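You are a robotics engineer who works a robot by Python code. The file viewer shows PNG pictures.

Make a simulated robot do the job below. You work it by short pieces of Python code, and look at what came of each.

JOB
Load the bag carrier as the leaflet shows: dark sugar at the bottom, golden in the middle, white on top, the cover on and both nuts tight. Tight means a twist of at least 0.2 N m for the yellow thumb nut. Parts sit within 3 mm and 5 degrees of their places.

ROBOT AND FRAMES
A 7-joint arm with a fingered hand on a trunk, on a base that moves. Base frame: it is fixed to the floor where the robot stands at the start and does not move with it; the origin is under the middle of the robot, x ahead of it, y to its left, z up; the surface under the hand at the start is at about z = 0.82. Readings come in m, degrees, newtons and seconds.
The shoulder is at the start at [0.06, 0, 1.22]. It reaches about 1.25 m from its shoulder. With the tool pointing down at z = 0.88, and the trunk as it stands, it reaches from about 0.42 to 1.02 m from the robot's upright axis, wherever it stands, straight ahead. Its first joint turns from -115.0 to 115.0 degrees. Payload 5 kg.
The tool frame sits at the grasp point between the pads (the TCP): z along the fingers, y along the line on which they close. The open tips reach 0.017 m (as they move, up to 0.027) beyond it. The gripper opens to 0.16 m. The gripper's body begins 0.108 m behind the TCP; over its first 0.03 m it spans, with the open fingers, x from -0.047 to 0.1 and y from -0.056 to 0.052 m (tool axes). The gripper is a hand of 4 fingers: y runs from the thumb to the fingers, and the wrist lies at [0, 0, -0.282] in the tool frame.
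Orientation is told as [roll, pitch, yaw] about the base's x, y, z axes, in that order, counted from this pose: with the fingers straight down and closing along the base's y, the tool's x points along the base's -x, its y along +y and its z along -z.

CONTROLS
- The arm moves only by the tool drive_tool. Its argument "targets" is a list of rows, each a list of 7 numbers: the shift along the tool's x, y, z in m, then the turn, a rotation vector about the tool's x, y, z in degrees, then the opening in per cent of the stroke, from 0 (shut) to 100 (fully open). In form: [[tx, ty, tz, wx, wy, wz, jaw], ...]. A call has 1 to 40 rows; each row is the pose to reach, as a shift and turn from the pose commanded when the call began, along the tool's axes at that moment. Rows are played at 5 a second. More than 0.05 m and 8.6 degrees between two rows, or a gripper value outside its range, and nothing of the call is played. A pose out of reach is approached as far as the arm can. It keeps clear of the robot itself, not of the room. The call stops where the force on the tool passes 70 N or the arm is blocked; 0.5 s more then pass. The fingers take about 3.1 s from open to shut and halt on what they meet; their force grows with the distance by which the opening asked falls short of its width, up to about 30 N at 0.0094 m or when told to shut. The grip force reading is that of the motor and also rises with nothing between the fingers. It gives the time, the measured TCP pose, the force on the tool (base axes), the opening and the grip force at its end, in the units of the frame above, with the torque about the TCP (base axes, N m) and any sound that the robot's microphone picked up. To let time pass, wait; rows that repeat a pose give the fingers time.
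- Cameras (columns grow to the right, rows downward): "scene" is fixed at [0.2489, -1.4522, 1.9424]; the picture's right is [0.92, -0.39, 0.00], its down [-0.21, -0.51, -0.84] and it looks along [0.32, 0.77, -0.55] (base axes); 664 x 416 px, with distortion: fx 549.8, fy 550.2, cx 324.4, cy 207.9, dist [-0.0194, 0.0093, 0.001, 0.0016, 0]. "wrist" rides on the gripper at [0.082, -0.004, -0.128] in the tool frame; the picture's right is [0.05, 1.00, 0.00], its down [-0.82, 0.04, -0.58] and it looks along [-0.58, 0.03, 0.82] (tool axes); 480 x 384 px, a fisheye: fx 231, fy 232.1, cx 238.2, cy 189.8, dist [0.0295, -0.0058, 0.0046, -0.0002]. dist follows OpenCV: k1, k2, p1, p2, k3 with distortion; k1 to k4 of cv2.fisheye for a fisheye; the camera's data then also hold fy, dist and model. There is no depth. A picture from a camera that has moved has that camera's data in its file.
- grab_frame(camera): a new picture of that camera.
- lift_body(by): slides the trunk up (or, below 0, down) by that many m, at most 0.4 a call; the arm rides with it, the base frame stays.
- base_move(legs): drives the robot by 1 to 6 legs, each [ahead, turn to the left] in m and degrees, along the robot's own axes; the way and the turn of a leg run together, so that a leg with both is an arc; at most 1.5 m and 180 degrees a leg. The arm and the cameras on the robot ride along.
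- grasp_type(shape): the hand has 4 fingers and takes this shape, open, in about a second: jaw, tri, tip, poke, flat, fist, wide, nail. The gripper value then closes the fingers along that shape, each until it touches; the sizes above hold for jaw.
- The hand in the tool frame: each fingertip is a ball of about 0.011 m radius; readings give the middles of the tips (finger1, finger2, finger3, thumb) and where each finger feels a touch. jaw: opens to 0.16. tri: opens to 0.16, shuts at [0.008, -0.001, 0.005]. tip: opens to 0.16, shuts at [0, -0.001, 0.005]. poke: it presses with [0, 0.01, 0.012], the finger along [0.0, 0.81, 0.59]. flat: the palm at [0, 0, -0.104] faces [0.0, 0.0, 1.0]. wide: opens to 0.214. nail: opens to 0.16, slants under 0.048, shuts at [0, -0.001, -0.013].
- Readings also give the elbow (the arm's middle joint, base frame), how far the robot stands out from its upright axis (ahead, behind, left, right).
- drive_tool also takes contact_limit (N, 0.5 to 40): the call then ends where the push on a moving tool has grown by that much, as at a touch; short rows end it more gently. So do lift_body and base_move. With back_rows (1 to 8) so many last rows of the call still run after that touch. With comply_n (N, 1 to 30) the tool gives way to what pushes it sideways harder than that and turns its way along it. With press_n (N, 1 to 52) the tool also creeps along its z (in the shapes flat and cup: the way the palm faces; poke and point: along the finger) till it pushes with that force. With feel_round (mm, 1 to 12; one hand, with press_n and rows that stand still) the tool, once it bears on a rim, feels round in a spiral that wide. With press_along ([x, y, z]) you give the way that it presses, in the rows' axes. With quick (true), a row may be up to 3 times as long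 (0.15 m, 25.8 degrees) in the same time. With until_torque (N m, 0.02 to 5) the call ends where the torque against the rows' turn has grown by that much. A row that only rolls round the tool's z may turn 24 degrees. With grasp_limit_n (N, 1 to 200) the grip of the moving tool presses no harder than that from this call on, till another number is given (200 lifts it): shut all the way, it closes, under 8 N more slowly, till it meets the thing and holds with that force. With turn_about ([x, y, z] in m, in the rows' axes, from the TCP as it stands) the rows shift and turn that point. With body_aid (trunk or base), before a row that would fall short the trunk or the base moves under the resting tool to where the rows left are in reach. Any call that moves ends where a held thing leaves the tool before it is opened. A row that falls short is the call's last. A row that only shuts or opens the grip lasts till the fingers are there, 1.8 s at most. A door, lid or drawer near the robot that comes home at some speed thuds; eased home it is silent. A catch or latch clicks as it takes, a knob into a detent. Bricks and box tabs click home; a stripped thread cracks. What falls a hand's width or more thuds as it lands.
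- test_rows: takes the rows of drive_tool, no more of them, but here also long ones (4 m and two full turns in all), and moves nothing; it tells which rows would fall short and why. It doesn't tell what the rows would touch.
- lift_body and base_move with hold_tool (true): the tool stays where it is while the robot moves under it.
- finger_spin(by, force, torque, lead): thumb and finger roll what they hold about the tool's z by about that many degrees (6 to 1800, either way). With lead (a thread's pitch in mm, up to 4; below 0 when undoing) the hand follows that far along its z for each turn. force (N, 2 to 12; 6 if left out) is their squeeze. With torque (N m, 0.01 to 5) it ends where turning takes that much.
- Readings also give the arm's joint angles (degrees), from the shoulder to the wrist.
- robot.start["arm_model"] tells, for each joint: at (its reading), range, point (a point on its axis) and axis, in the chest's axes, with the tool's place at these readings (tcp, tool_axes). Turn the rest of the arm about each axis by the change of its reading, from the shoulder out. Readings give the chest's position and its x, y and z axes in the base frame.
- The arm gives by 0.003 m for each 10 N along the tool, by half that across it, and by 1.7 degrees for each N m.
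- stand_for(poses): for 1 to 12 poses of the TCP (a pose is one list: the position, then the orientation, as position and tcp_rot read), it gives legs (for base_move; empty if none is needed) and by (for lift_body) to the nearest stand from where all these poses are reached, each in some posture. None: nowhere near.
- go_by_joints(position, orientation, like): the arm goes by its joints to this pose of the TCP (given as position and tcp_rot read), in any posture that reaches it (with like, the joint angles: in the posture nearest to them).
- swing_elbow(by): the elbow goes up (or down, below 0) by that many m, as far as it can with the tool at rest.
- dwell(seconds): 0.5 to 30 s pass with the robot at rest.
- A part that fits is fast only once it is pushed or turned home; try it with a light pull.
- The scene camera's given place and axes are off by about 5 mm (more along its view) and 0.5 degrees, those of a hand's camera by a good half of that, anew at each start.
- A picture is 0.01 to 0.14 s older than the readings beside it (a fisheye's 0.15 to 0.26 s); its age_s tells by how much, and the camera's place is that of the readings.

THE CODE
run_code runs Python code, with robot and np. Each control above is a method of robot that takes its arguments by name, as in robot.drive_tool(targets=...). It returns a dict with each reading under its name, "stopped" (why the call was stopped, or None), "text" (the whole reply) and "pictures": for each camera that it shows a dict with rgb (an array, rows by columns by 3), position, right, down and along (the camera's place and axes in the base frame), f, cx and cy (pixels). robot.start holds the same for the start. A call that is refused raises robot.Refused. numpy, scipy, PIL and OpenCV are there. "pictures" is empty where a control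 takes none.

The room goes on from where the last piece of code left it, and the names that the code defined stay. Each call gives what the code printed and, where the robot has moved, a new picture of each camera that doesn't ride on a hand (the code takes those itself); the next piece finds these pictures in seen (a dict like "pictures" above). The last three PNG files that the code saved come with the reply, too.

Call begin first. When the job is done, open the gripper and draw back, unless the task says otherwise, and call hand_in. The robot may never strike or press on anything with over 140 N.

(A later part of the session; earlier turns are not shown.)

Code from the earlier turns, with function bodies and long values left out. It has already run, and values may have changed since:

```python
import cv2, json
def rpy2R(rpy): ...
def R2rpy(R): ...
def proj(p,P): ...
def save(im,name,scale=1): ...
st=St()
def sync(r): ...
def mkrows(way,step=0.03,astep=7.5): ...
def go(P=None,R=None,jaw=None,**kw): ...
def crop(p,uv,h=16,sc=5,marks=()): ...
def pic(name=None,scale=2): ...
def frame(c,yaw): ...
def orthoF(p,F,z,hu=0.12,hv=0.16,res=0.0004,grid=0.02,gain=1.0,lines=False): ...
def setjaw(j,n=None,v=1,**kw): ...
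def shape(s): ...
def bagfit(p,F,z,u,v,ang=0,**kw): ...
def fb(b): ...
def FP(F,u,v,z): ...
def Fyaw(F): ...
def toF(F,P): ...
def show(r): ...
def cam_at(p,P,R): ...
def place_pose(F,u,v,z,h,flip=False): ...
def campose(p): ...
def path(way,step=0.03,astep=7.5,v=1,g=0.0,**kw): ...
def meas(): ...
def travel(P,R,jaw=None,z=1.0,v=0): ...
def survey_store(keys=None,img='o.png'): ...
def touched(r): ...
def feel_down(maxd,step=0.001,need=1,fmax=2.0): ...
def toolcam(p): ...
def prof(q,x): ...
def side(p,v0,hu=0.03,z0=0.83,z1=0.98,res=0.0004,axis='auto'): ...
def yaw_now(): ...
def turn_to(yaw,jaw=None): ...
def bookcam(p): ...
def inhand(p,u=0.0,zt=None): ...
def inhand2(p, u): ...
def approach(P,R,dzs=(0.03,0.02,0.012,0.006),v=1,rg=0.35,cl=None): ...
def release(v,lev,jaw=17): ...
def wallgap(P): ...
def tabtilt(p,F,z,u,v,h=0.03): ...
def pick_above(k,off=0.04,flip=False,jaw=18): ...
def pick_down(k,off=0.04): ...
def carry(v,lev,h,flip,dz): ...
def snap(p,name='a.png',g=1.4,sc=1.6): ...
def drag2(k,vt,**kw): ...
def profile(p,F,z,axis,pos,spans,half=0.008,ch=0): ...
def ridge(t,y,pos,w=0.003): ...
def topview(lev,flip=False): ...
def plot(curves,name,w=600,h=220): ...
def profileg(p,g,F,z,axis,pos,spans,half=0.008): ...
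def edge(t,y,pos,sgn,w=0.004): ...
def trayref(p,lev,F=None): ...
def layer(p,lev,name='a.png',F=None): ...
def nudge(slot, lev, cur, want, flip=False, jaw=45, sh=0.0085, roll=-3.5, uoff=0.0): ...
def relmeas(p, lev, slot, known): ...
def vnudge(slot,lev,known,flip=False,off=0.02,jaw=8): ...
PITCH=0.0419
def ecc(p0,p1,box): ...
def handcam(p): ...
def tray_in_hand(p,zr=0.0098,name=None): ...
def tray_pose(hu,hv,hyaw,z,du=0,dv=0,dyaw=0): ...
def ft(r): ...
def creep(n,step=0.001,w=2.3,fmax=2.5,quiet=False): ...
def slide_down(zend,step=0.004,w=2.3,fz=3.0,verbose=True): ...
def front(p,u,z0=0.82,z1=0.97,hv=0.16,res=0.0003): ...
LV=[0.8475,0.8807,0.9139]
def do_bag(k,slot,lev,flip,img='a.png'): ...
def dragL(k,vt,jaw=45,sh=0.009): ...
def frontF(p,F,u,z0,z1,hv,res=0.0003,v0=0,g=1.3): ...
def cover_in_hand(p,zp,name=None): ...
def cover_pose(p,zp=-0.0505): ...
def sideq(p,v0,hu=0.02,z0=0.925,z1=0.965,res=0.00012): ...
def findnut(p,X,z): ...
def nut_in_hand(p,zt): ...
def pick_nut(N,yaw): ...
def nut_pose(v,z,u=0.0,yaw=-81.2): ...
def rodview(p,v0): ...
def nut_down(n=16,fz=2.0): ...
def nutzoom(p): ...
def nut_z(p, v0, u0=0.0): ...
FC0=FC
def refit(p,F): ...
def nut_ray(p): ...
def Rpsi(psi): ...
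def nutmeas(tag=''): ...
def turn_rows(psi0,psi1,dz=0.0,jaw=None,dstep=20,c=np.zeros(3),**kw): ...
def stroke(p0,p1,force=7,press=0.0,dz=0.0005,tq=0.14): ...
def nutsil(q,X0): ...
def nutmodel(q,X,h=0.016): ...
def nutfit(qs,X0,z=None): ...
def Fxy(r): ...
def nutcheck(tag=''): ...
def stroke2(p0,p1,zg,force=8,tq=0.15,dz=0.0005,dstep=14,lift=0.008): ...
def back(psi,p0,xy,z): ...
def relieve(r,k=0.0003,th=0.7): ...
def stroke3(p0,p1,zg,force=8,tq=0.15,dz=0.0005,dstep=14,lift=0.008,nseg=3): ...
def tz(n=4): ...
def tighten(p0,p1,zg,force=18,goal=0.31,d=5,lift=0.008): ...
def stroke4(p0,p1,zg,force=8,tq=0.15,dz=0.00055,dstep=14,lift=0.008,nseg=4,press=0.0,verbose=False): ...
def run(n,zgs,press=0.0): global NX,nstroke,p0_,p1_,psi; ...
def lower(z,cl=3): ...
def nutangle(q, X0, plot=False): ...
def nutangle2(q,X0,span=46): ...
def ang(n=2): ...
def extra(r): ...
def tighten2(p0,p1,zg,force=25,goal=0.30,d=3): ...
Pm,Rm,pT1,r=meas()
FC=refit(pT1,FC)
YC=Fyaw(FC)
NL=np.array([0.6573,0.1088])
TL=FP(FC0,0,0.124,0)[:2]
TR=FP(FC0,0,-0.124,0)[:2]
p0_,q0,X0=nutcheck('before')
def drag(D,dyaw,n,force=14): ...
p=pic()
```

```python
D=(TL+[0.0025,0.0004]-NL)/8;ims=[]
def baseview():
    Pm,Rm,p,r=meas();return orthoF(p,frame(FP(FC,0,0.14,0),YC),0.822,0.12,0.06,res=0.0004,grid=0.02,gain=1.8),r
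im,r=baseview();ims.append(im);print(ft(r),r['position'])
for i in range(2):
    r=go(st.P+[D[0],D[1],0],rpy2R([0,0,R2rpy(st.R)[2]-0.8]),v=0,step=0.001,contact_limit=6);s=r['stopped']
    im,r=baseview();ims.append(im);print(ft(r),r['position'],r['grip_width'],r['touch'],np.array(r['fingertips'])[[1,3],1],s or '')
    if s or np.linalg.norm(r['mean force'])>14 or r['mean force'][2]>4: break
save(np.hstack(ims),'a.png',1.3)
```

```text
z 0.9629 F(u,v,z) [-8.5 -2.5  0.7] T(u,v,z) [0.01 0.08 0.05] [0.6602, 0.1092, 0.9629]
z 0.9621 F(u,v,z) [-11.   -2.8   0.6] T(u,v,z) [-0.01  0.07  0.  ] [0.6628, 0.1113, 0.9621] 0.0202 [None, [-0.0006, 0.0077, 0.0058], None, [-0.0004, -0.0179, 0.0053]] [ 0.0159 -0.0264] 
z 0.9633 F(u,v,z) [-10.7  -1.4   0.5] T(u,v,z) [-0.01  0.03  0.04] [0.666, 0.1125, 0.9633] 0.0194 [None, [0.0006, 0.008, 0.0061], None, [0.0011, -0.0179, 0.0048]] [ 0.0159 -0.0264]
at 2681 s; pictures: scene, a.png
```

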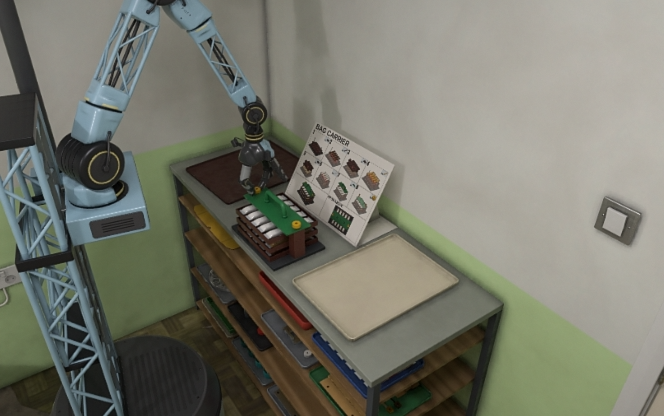

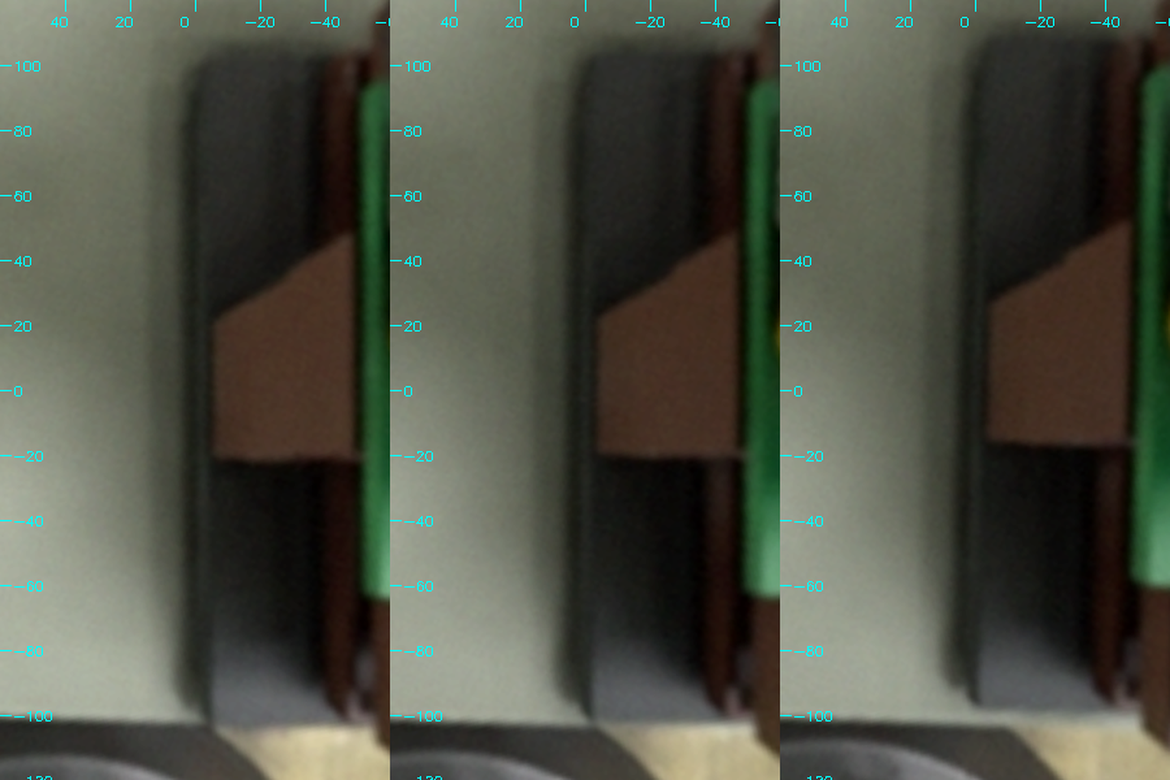

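```python
def nutworld(r):
    t=np.array(r['fingertips'])[[1,3]].mean(0);t[1]+=0.001;t[0]=0
    return (np.array(r['position'])+rpy2R(r['tcp_rot'])@t)[:2]
def slide(T,dyaw_per_m,nmax=10):
    r=robot.dwell(seconds=0.5)
    for i in range(nmax):
        e=T-nutworld(r);L=np.linalg.norm(e)
        if L<0.0012: break
        d=e*min(1,0.0038/L)
        r=go(st.P+[d[0],d[1],0],rpy2R([0,0,R2rpy(st.R)[2]+dyaw_per_m*np.linalg.norm(d)]),v=0,step=0.001,contact_limit=8);s=r['stopped']
        r=robot.dwell(seconds=0.5);st.last=r;print('  ',nutworld(r),ft(r),r['grip_width'],touched(r),s or '')
        if s or np.linalg.norm(r['mean force'])>16 or r['mean force'][2]>4.5 or len(touched(r))<2: print('guard');break
    for i in range(6):
        if np.linalg.norm(Fxy(r))<1.5: break
        d=np.clip(Fxy(r)*0.00035,-0.003,0.003);go(st.P+[d[0],d[1],0],v=0,step=0.001);r=robot.dwell(seconds=0.5);st.last=r
    print('  eased',nutworld(r),ft(r))
slide(TL+[0.0025,0.0004],-210)
setjaw(24,5,v=0);r=robot.dwell(seconds=0.5);print(ft(r),touched(r))
go([st.P[0],st.P[1],0.972],v=0,step=0.004)
p0_,q0,X0=nutcheck('after');print(X0,ang(3))
go([st.P[0],st.P[1],1.08],v=0)
go(FP(FC0,0,0,1.09),rpy2R([0,0,8.8]),v=0);setjaw(100,12,v=0)
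go(FP(FC0,0.035,0,1.075),rpy2R([0,18,8.8]),100,v=0);Pm,Rm,pT2,r=meas()
FC=refit(pT2,frame(FP(FC0,-0.003,0,0),7.5));YC=Fyaw(FC)
print(FP(FC,0,0.124,0),TL,FP(FC,0,-0.124,0),TR)
save(orthoF(pT2,FC,0.916,0.11,0.16,gain=1.4,res=0.0003),'a.png')
```

```text
[0.666  0.1143] z 0.9619 F(u,v,z) [-10.8  -3.    0.5] T(u,v,z) [-0.01  0.05  0.01] 0.0195 [1, 3] 
   [0.6708 0.1153] z 0.9616 F(u,v,z) [-10.5  -1.4   0.6] T(u,v,z) [-0.01  0.02  0.01] 0.0196 [1, 3] 
   [0.6723 0.116 ] z 0.9627 F(u,v,z) [-11.   -2.7   0.7] T(u,v,z) [-0.01  0.03  0.05] 0.0196 [1, 3] 
   [0.6762 0.1182] z 0.9621 F(u,v,z) [-11.3  -2.5   1. ] T(u,v,z) [-0.03  0.08  0.01] 0.0195 [1, 3] 
   [0.6791 0.1205] z 0.9620 F(u,v,z) [-11.2  -2.2   1.4] T(u,v,z) [0.01 0.05 0.02] 0.0195 [1, 3] 
   [0.6842 0.1231] z 0.9625 F(u,v,z) [-9.9 -1.4 -0.4] T(u,v,z) [-0.01 -0.01  0.01] 0.0195 [1, 3] 
  eased [0.6834 0.1216] z 0.9623 F(u,v,z) [-0.5 -1.4 -0. ] T(u,v,z) [-0.01 -0.1   0.  ]
z 0.9623 F(u,v,z) [ 0.  -0.3 -0.2] T(u,v,z) [ 0.03 -0.02 -0.02] []
  after nut in tool xy [-0.4 -1.8] area [0.94] z 0.9716 F(u,v,z) [ 0.2  0.2 -0.2] T(u,v,z) [ 0.   -0.03  0.  ] []
[0.6833 0.1218 0.959 ] nut 11.3 (10.6/12.2 a 0.12/0.10)
carrier [0.6992 0.0004 0.    ] 7.0489481187268 cover length 0.2771
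[0.6839 0.1235 0.    ] [0.6814 0.1222] [ 0.7144 -0.1226  0.    ] [ 0.7194 -0.1229]
at 2711 s; pictures: scene, a.png
```

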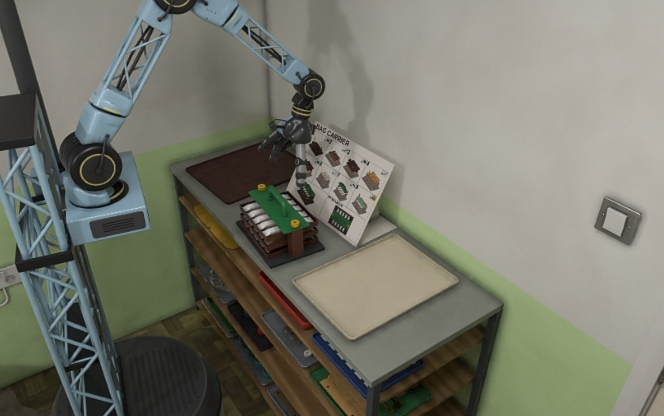

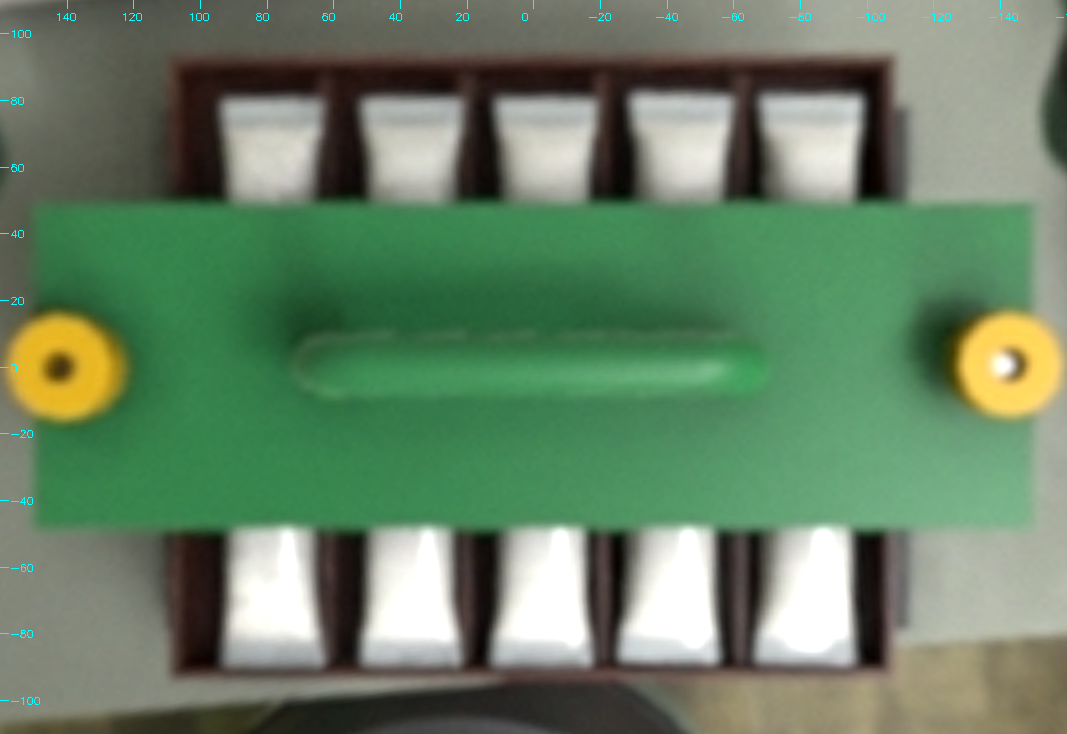

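```python
def rimref(p,lev,F,z=None):
    z=LV[lev]+0.0005;f=p['rgb'].astype(float);g=f[:,:,0]-f[:,:,1]
    dv=[[ridge(*profile(p,F,z,'v',v,[sp]),v)-v for v in np.array([1.5,0.5,-0.5,-1.5])*PITCH] for sp in ((0.055,0.075),(-0.075,-0.055))]
    return np.array(dv)
for nm,pp,F in (('before',pT1,frame([0.6874,-0.0102],13.81)),('after',pT2,FC)):
    print(nm,(rimref(pp,2,F)*1e3).round(1))
    for v in np.array([2,1,0,-1,-2])*PITCH:
        b=bagfit(pp,F,LV[2],0,v,ru=0.007,rv=0.007);print('   slot %4d du %.1f dv %.1f ang %.1f len %.1f q %.0f'%(v*1e3,b[0]*1e3,(b[1]-v)*1e3,b[2],b[3]*1e3,b[4]))
for u,z,pit in ((-0.16,0.92,-30),(-0.16,0.90,-20),(-0.13,0.96,-35)):
    rows,_,_,_=mkrows([(FP(FC,u,0,1.05),rpy2R([0,pit,YC]),100),(FP(FC,u,0,z),None,100)],0.045,8)
    print(u,z,pit,robot.test_rows(targets=rows)['text'])
```

```text
before [[-0.  -0.3  0.6 -0. ]
 [-0.7 -0.4 -0.2 -0.1]]
   slot   83 du 1.3 dv -0.9 ang -0.2 len 173.0 q 66
   slot   41 du 0.8 dv -1.3 ang -0.7 len 173.3 q 65
   slot    0 du -0.0 dv -0.1 ang -0.4 len 173.0 q 67
   slot  -41 du -0.5 dv 0.5 ang -1.0 len 173.0 q 71
   slot  -83 du -1.5 dv -0.4 ang -0.6 len 173.0 q 74
after [[ 3.   3.  -0.9 -0.2]
 [-2.1 -1.3 -0.2  0.4]]
   slot   83 du -4.1 dv -5.4 ang 0.1 len 170.3 q 51
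   slot   41 du -3.9 dv -5.2 ang -0.2 len 170.3 q 56
   slot    0 du -4.0 dv -3.1 ang -0.6 len 170.8 q 64
   slot  -41 du -3.0 dv -0.8 ang -1.3 len 171.0 q 71
   slot  -83 du -3.2 dv 1.0 ang -0.7 len 170.5 q 70
-0.16 0.92 -30 would fall short: row 6, 7, 8, 9, 10 (row 6: joint 4 at its end (1 is at the shoulder); short by 0.03 m and 7.0 degrees; the last pose is in reach with the trunk moved by 0.25 m; with body_aid the robot looks for a place from which the rows are in reach)
fingertips at the last pose, as now bent (base frame): [[0.491, 0.1, 0.918], [0.532, 0.07, 0.914], [0.546, 0.101, 0.943], [0.554, -0.112, 0.916]]
-0.16 0.9 -20 would fall short: row 5, 6, 7, 8, 9 (row 5: joint 4 at its end (1 is at the shoulder); short by 0.04 m and 8.0 degrees; the last pose is in reach with the trunk moved by 0.2 m; with body_aid the robot looks for a place from which the rows are in reach)
fingertips at the last pose, as now bent (base frame): [[0.491, 0.1, 0.904], [0.531, 0.069, 0.894], [0.55, 0.101, 0.919], [0.553, -0.112, 0.896]]
-0.13 0.96 -35 would fall short: row 6, 7, 8, 9 (row 6: joint 4 at its end (1 is at the shoulder); short by 0.024 m and 8.0 degrees; the last pose is in reach with the trunk moved by 0.25 m; with body_aid the robot looks for a place from which the rows are in reach)
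fingertips at the last pose, as now bent (base frame): [[0.521, 0.104, 0.955], [0.562, 0.073, 0.955], [0.574, 0.104, 0.985], [0.584, -0.108, 0.957]]
at 2711 s; pictures: scene
```

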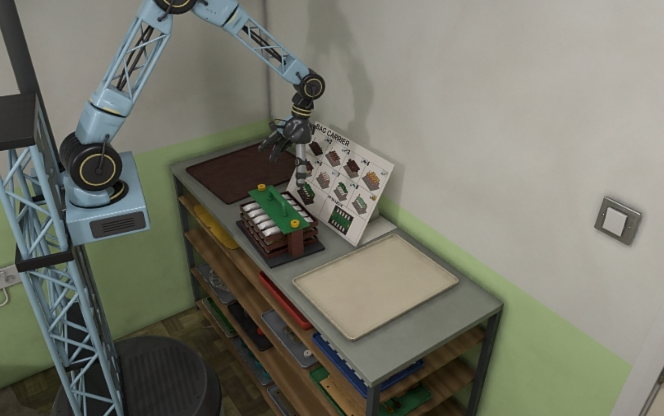

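```python
go(FP(FC,-0.05,0,1.09),rpy2R([0,0,YC]),v=0)
shape('jaw')
r=robot.lift_body(by=0.27,hold_tool=True);print(r['text']);sync(r)
rows,_,_,_=mkrows([(FP(FC,-0.165,0,1.05),rpy2R([0,-30,YC]),100),(FP(FC,-0.165,0,0.92),None,100)],0.045,8)
print(robot.test_rows(targets=rows)['text'])
```

```text
time_s: 2717.2
position: [0.65, -0.0067, 1.0896]
tcp_rot: [0.0, -0.1, 7.4]
wrist_force: [-0.5, 0.5, -0.5]
wrist_torque: [-0.01, 0.01, -0.03]
grip_width: 0.159
finger_force: 0.1
shape: jaw
fingertips: [[0.0301, 0.0896, 0.0064], [0.0002, 0.0901, 0.0057], [-0.0299, 0.0903, 0.0067], [-0.0001, -0.0925, 0.0042]]
joint angles: [-1.9, 44.1, -2.8, 129.6, 17.8, 6.7, -115.4]
elbow: [0.5588, 0.0061, 1.8266]
trunk travel left (down, up): [-0.852, 0.138]
robot x, y, heading: [0.1168, 0.0016, -0.2]
stands out: [0.59, 0.31, 0.35, 0.35]
chest position: [0.1179, 0.0001, 1.4955]
chest axes: [[1.0, -0.0042, -0.0002], [0.0042, 1.0, -0.0001], [0.0002, 0.0001, 1.0]]
stops so far: 1, the hardest at 85 N
would fall short: row 3, 4, 5, 6 (row 3: joint 4 at its end (1 is at the shoulder); short by 0.021 m and 5.0 degrees; another posture of the arm reaches the last pose; with body_aid the robot looks for a place from which the rows are in reach)
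fingertips at the last pose, as now bent (base frame): [[0.5, 0.067, 0.9], [0.526, 0.07, 0.915], [0.552, 0.073, 0.93], [0.547, -0.111, 0.917]]
at 2717 s; pictures: scene
```

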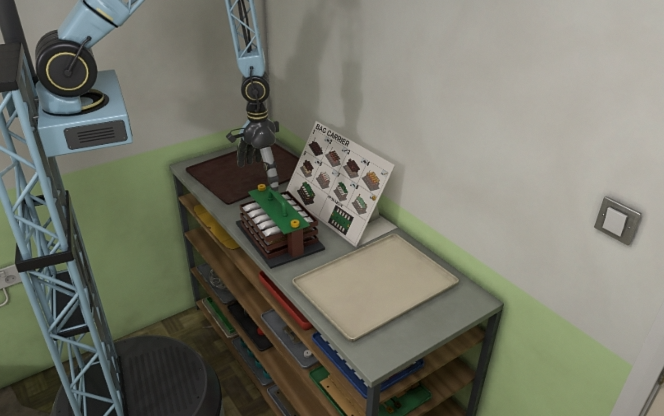

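```python
way=[(FP(FC,-0.10,0,1.03),rpy2R([0,0,YC]),100),(FP(FC,-0.175,0,0.985),rpy2R([0,-5,YC]),100),(FP(FC,-0.175,0,0.92),rpy2R([0,-25,YC]),100)]
rows,_,_,_=mkrows(way,0.02,4)
t=robot.test_rows(targets=rows)['text'];print(t)
if 'fall short' not in t:
    r=path(way,0.02,4,v=0);print(r['stopped'],r['position'],r['tcp_rot'],r['joint angles'])
    Pm,Rm,pF,r=meas();snap(pF,'a.png',g=1.5,sc=2.2)
```

```text
every row is in reach
fingertips at the last pose, as now bent (base frame): [[0.489, 0.065, 0.902], [0.516, 0.068, 0.915], [0.543, 0.072, 0.928], [0.537, -0.112, 0.917]]
None [0.5232, -0.0217, 0.9219] [-0.1, -24.6, 6.8] [19.0, 78.5, 7.0, 142.4, -4.0, -63.3, -113.5]
at 2721 s; pictures: scene, a.png
```

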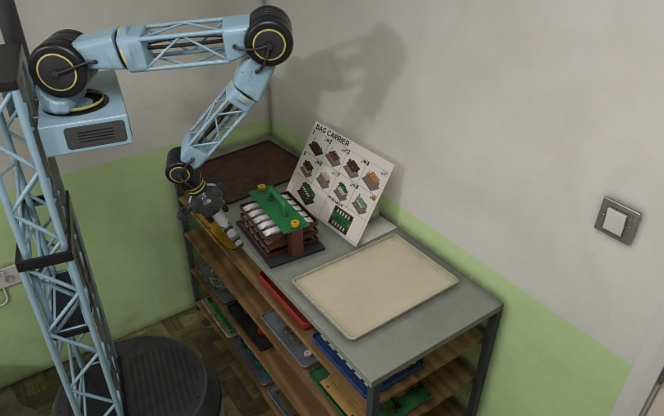

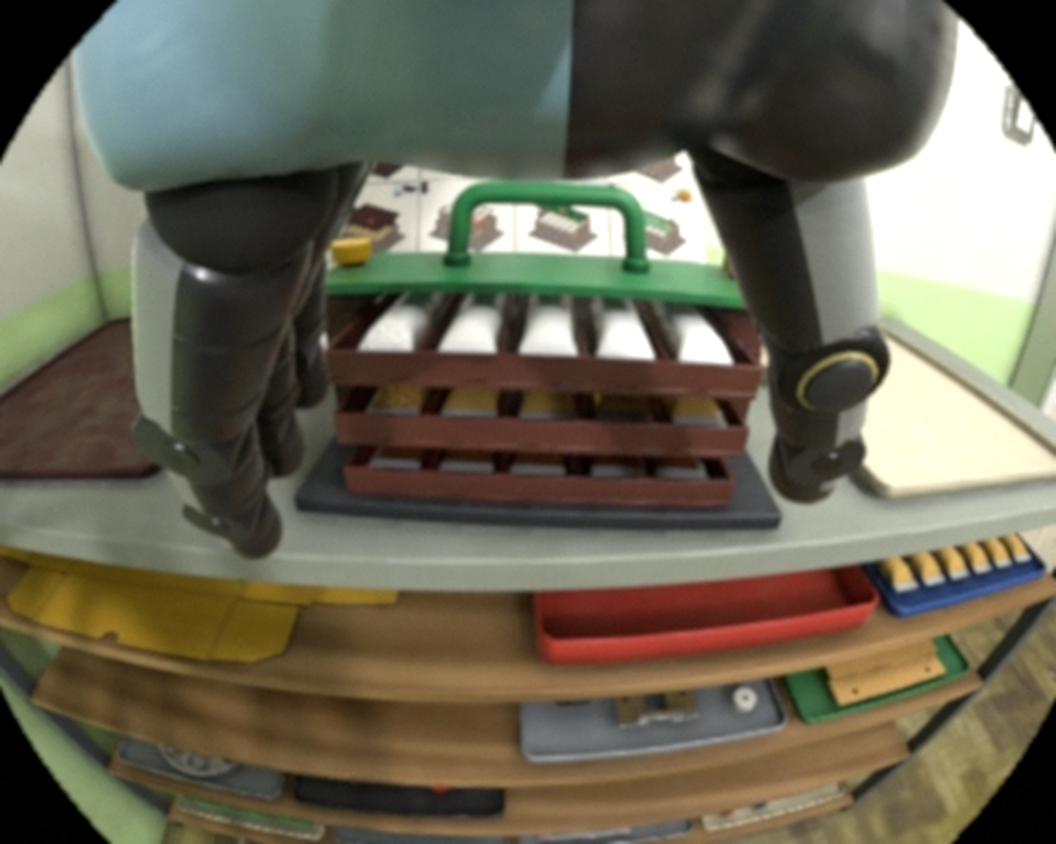

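```python
def avgpic(n=8):
    robot.dwell(seconds=0.5);ps=[pic() for i in range(n)];p=dict(ps[-1]);p['rgbf']=np.mean([x['rgb'].astype(np.float32) for x in ps],0);p['rgb']=p['rgbf'];return p
def frontG(p,F,u,z0,z1,hv,res=0.0002,gam=0.55):
    T,Z=np.meshgrid(np.arange(hv,-hv,-res),np.arange(z1,z0,-res))
    P=F[0]+u*F[1]+T.ravel()[:,None]*F[2];P[:,2]=Z.ravel();uv=proj(p,P).astype(np.float32)
    im=cv2.remap(p['rgb'].astype(np.float32),uv[:,0].reshape(T.shape),uv[:,1].reshape(T.shape),cv2.INTER_CUBIC)
    im=(np.clip(im/200,0,1)**gam*255).astype(np.uint8).copy()
    for z in np.arange(z0+0.005,z1,0.01): cv2.putText(im,'-%d'%round(z*1000),(0,int((z1-z)/res)+3),0,0.35,(0,255,255),1)
    for v in np.array([2,1,0,-1,-2])*PITCH:
        c=int((hv-v)/res)
        for y in range(0,im.shape[0],12): im[y:y+3,c]=(0,255,255)
    return im
pF=avgpic();print(toF(FC,pF['position']))
save(frontG(pF,FC,-0.088,0.82,0.95,0.125),'a.png')
```

```text
[-0.3097 -0.0005  1.0081]
at 2721 s; pictures: scene, a.png
```

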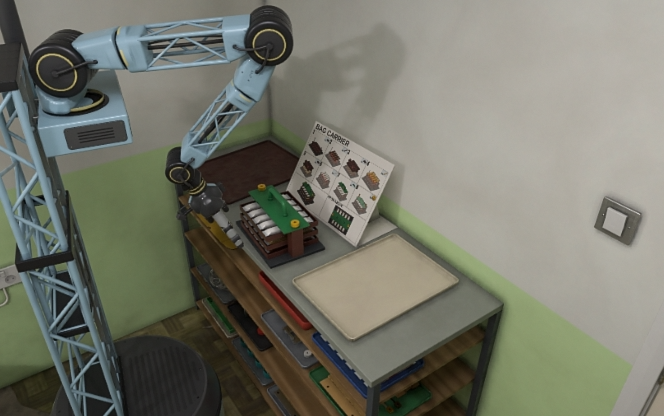

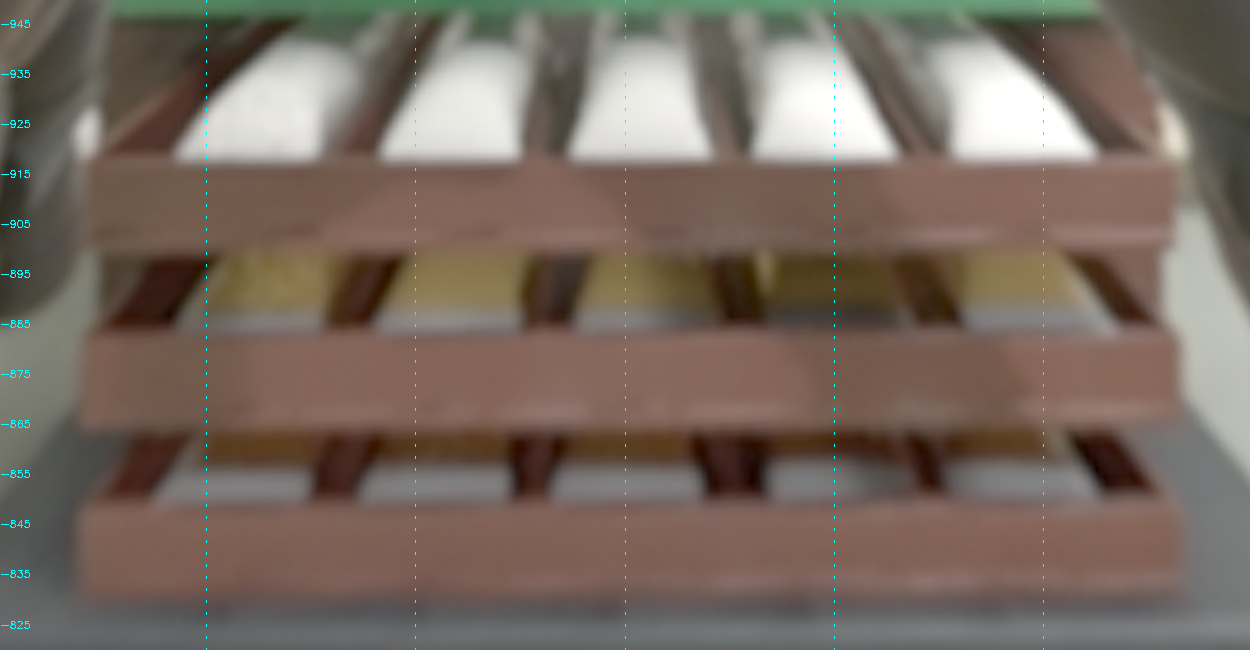

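```python
def orthoG(p,F,z,u0,u1,hv=0.125,res=0.0002,gam=0.55,top=200):
    T,U=np.meshgrid(np.arange(hv,-hv,-res),np.arange(u1,u0,-res))
    P=F[0]+U.ravel()[:,None]*F[1]+T.ravel()[:,None]*F[2];P[:,2]=z;uv=proj(p,P).astype(np.float32)
    im=cv2.remap(p['rgb'].astype(np.float32),uv[:,0].reshape(T.shape),uv[:,1].reshape(T.shape),cv2.INTER_CUBIC)
    im=(np.clip(im/top,0,1)**gam*255).astype(np.uint8).copy()
    for u in np.arange(u0+0.005,u1,0.005): cv2.putText(im,'- %d'%round(u*1000),(0,int((u1-u)/res)+3),0,0.33,(0,255,255),1)
    for v in np.array([2,1,0,-1,-2])*PITCH:
        c=int((hv-v)/res)
        for y in range(0,im.shape[0],12): im[y:y+3,c]=(0,255,255)
    return im
def three(p,F=None): return np.vstack([orthoG(p,F or FC,LV[l]+0.0005,-0.105,-0.06,top=255 if l==2 else 170,gam=1.0 if l==2 else 0.6) for l in (2,1,0)])
way=[(FP(FC,-0.165,0,0.955),rpy2R([0,-18,YC]),100),(FP(FC,-0.125,0,0.972),rpy2R([0,-18,YC]),100)]
rows,_,_,_=mkrows(way,0.02,4);t=robot.test_rows(targets=rows)['text'];print(t)
if 'fall short' not in t:
    r=path(way,0.02,4,v=0);print(r['stopped'],r['position'],r['tcp_rot'],r['joint angles'])
    pS=avgpic();print(toF(FC,pS['position']));save(three(pS),'a.png');save(three(pF),'b.png')
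```

```text
every row is in reach
fingertips at the last pose, as now bent (base frame): [[0.537, 0.071, 0.957], [0.565, 0.074, 0.967], [0.593, 0.078, 0.976], [0.586, -0.106, 0.969]]
None [0.5726, -0.0147, 0.9713] [-0.1, -17.6, 6.9] [15.3, 65.2, 9.4, 140.7, 4.1, -42.6, -113.1]
[-0.2479 -0.0007  1.0729]
at 2723 s; pictures: scene, a.png, b.png
```

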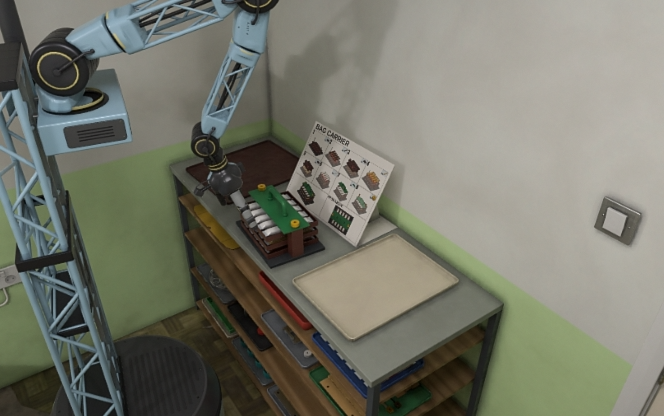

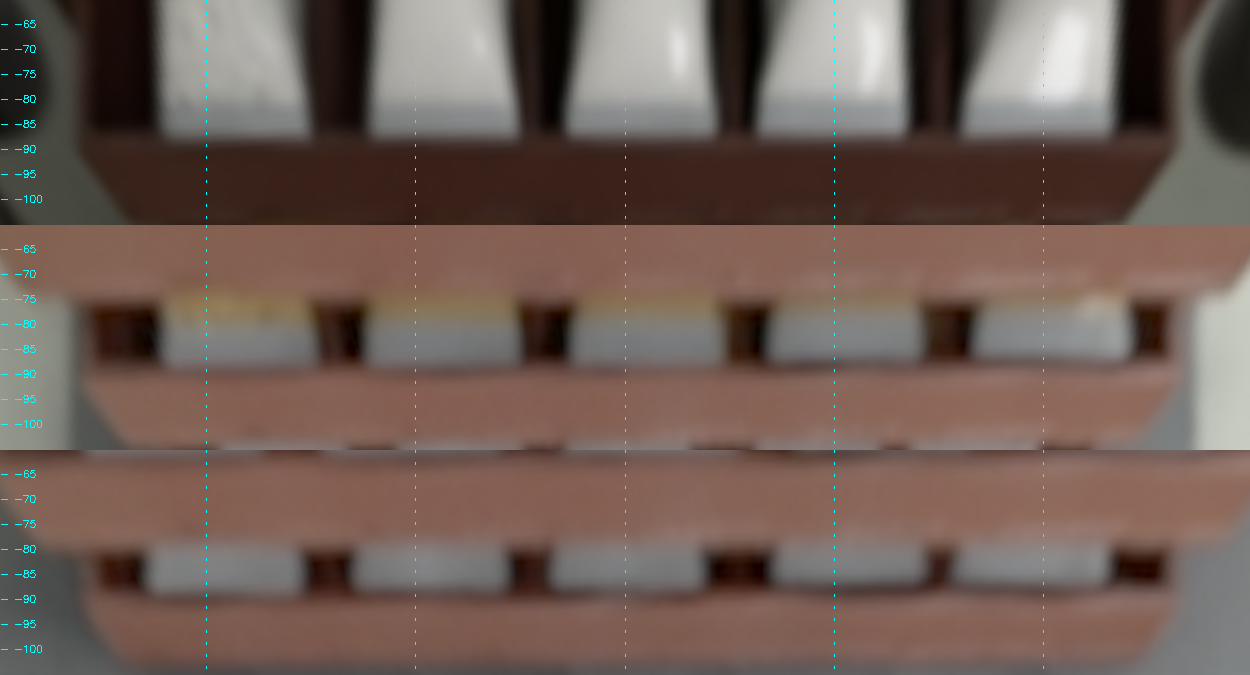

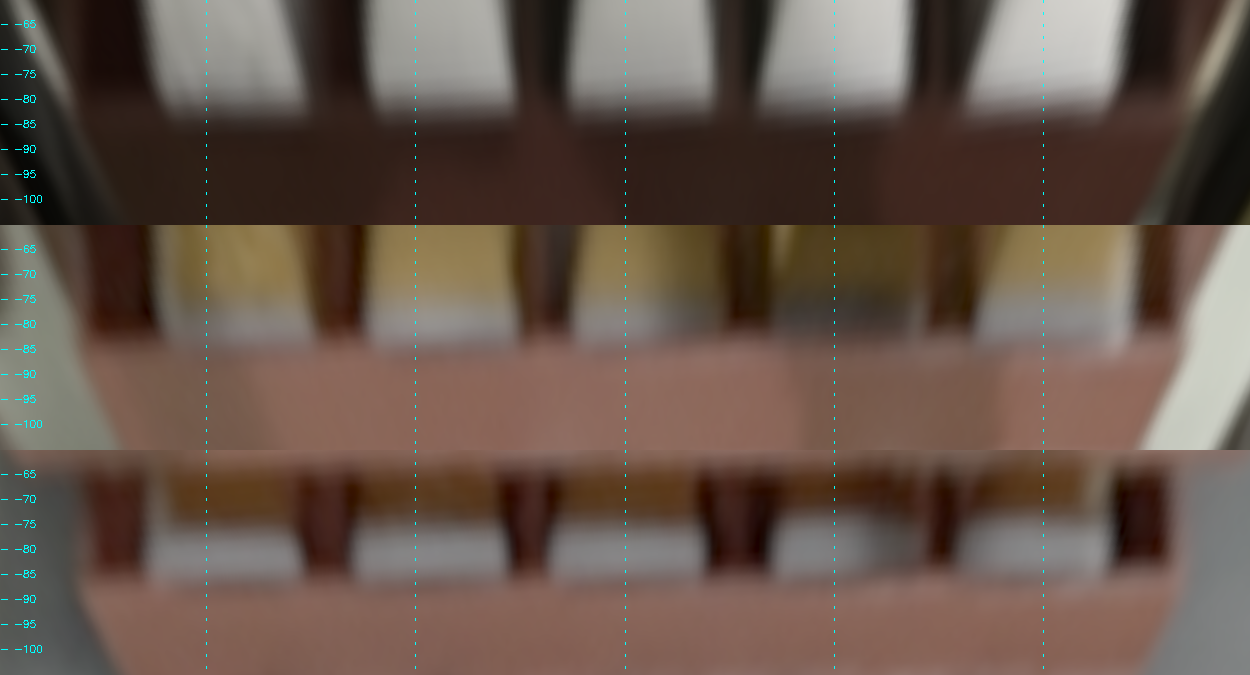

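```python
import linecache
ks=[k for k in linecache.cache if k.startswith('code')]
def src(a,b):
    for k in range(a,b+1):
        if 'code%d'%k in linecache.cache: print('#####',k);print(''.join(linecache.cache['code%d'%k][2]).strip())
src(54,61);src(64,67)
```

```text
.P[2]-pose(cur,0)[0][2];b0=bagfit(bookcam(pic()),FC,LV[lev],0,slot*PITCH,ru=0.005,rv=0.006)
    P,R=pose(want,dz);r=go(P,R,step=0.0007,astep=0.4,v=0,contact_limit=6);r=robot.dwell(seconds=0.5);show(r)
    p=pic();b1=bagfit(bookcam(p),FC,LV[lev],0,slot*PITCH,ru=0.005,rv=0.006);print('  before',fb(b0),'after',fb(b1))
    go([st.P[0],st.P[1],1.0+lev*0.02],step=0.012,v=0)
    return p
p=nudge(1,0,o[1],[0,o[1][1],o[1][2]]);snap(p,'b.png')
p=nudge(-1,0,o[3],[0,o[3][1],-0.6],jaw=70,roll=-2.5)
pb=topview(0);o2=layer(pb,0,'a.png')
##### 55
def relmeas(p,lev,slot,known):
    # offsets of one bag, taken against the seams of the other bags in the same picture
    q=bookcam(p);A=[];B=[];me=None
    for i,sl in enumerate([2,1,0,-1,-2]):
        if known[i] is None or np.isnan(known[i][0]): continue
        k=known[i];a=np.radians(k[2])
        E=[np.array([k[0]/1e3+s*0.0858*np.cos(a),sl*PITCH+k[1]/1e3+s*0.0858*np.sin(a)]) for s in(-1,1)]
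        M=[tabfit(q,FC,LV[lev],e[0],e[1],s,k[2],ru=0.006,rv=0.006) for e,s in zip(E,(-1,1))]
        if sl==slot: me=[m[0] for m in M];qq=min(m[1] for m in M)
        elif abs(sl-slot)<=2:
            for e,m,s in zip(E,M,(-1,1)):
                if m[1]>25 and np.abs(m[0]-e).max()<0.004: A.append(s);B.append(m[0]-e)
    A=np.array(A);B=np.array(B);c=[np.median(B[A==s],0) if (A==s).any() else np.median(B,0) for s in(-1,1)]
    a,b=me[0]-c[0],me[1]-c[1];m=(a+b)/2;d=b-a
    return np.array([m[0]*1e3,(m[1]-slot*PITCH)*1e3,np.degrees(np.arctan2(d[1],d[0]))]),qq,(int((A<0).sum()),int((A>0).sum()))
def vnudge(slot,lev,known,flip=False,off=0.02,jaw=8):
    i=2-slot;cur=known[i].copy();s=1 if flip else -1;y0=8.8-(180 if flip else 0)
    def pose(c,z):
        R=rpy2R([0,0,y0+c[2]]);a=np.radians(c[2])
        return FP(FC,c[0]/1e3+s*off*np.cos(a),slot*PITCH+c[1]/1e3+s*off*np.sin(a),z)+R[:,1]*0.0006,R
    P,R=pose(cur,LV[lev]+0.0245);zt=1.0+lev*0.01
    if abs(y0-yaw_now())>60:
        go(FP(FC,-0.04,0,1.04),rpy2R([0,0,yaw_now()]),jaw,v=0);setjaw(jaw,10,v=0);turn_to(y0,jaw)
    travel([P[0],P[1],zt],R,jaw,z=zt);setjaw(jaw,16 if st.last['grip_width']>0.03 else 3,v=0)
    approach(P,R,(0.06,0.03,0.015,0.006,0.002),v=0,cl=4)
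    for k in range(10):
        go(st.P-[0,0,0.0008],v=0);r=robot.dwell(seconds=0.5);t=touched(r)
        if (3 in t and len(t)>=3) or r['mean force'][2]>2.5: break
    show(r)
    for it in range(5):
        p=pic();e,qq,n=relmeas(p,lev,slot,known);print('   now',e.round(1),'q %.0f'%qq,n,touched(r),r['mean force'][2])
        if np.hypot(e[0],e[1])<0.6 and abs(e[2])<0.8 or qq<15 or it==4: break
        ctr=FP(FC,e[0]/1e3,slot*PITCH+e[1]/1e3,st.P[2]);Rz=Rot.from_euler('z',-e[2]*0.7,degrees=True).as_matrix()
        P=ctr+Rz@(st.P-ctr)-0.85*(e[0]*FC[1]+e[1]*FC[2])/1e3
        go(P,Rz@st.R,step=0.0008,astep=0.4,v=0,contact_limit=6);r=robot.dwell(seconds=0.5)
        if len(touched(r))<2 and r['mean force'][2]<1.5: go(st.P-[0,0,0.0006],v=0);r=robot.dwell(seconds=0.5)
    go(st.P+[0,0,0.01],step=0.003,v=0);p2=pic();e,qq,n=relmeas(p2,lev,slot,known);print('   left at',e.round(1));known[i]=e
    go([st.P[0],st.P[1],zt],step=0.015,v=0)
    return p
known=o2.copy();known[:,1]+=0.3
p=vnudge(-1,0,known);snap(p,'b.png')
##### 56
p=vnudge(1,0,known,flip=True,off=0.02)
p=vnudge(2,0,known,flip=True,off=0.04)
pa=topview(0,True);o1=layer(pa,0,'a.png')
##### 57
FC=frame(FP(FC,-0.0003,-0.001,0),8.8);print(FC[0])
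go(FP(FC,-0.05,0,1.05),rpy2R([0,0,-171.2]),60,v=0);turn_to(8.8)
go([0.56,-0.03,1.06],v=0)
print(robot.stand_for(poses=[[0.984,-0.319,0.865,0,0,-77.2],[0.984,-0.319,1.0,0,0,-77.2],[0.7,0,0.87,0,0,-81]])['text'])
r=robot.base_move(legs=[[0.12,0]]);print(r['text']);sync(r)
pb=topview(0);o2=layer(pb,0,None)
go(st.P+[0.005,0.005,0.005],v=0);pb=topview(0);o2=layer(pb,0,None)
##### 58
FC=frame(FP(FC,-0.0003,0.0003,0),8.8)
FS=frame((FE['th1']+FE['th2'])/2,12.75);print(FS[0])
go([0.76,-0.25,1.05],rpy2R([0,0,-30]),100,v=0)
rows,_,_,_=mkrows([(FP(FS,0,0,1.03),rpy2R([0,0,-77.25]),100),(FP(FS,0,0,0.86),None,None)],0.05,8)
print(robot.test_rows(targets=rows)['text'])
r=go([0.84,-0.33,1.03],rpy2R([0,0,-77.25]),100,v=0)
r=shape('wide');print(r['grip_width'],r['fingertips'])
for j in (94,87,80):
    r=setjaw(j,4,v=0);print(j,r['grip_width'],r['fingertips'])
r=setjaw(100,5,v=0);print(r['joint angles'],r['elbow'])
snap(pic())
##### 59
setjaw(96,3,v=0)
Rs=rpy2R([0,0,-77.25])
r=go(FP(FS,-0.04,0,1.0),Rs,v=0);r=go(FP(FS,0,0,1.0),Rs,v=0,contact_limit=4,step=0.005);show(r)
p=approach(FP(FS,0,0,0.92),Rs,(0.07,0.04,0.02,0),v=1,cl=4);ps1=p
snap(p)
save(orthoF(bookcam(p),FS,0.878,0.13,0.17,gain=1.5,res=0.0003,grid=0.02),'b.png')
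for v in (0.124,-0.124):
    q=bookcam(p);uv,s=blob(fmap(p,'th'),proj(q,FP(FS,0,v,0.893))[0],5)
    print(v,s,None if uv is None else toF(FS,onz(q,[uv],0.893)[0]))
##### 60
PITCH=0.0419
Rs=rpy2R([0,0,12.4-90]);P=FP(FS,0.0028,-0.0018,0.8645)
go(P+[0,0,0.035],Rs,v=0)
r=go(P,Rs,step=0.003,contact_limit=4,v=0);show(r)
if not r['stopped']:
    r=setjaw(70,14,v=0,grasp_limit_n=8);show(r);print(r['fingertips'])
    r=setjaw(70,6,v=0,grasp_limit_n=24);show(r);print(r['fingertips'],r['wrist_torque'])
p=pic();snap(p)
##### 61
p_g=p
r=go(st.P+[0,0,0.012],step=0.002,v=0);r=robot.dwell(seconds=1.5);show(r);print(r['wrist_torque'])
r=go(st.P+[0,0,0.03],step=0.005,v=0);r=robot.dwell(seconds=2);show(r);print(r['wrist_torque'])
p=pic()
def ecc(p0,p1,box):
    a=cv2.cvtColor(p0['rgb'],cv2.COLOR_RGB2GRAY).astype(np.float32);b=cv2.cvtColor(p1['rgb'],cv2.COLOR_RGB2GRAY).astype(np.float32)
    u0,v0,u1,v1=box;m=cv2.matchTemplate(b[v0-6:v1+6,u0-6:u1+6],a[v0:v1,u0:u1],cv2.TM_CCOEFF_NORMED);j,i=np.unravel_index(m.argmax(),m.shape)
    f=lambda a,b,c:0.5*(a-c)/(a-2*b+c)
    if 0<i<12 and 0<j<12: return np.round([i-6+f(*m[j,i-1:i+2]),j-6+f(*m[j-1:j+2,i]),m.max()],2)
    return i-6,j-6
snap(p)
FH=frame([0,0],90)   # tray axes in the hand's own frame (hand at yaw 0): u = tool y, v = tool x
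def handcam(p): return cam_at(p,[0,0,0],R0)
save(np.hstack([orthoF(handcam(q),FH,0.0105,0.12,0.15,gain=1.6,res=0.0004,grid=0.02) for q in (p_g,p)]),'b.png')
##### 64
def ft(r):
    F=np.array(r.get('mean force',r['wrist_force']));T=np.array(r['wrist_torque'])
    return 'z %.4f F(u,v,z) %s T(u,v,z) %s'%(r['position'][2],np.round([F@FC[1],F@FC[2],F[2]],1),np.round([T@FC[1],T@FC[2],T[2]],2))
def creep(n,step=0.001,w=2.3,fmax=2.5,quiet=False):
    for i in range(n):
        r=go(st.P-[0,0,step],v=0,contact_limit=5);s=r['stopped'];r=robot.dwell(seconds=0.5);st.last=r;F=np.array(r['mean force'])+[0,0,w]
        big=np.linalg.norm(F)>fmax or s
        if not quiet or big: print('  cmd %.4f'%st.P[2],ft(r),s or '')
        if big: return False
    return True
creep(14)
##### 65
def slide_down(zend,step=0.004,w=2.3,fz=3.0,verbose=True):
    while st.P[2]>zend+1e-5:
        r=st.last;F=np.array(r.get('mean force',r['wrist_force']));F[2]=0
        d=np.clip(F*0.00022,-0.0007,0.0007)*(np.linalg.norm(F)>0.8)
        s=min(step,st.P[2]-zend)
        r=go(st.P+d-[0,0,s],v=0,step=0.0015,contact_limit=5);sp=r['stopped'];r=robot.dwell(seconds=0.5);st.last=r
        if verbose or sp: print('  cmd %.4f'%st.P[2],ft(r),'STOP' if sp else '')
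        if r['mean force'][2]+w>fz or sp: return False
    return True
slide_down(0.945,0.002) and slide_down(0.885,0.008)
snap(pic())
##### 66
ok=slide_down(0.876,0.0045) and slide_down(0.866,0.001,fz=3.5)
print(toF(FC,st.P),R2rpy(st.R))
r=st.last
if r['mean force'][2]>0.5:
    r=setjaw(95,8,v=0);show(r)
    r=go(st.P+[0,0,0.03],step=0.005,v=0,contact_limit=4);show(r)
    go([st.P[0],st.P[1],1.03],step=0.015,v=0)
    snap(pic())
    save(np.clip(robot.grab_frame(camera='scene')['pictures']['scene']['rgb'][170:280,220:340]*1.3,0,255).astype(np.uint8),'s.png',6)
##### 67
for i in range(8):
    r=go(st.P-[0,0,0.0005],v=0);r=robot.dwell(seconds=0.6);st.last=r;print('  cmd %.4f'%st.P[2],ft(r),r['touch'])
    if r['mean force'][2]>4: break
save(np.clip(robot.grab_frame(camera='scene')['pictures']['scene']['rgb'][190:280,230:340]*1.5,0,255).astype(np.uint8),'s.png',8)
at 2723 s; pictures: none, as the robot has not moved
```

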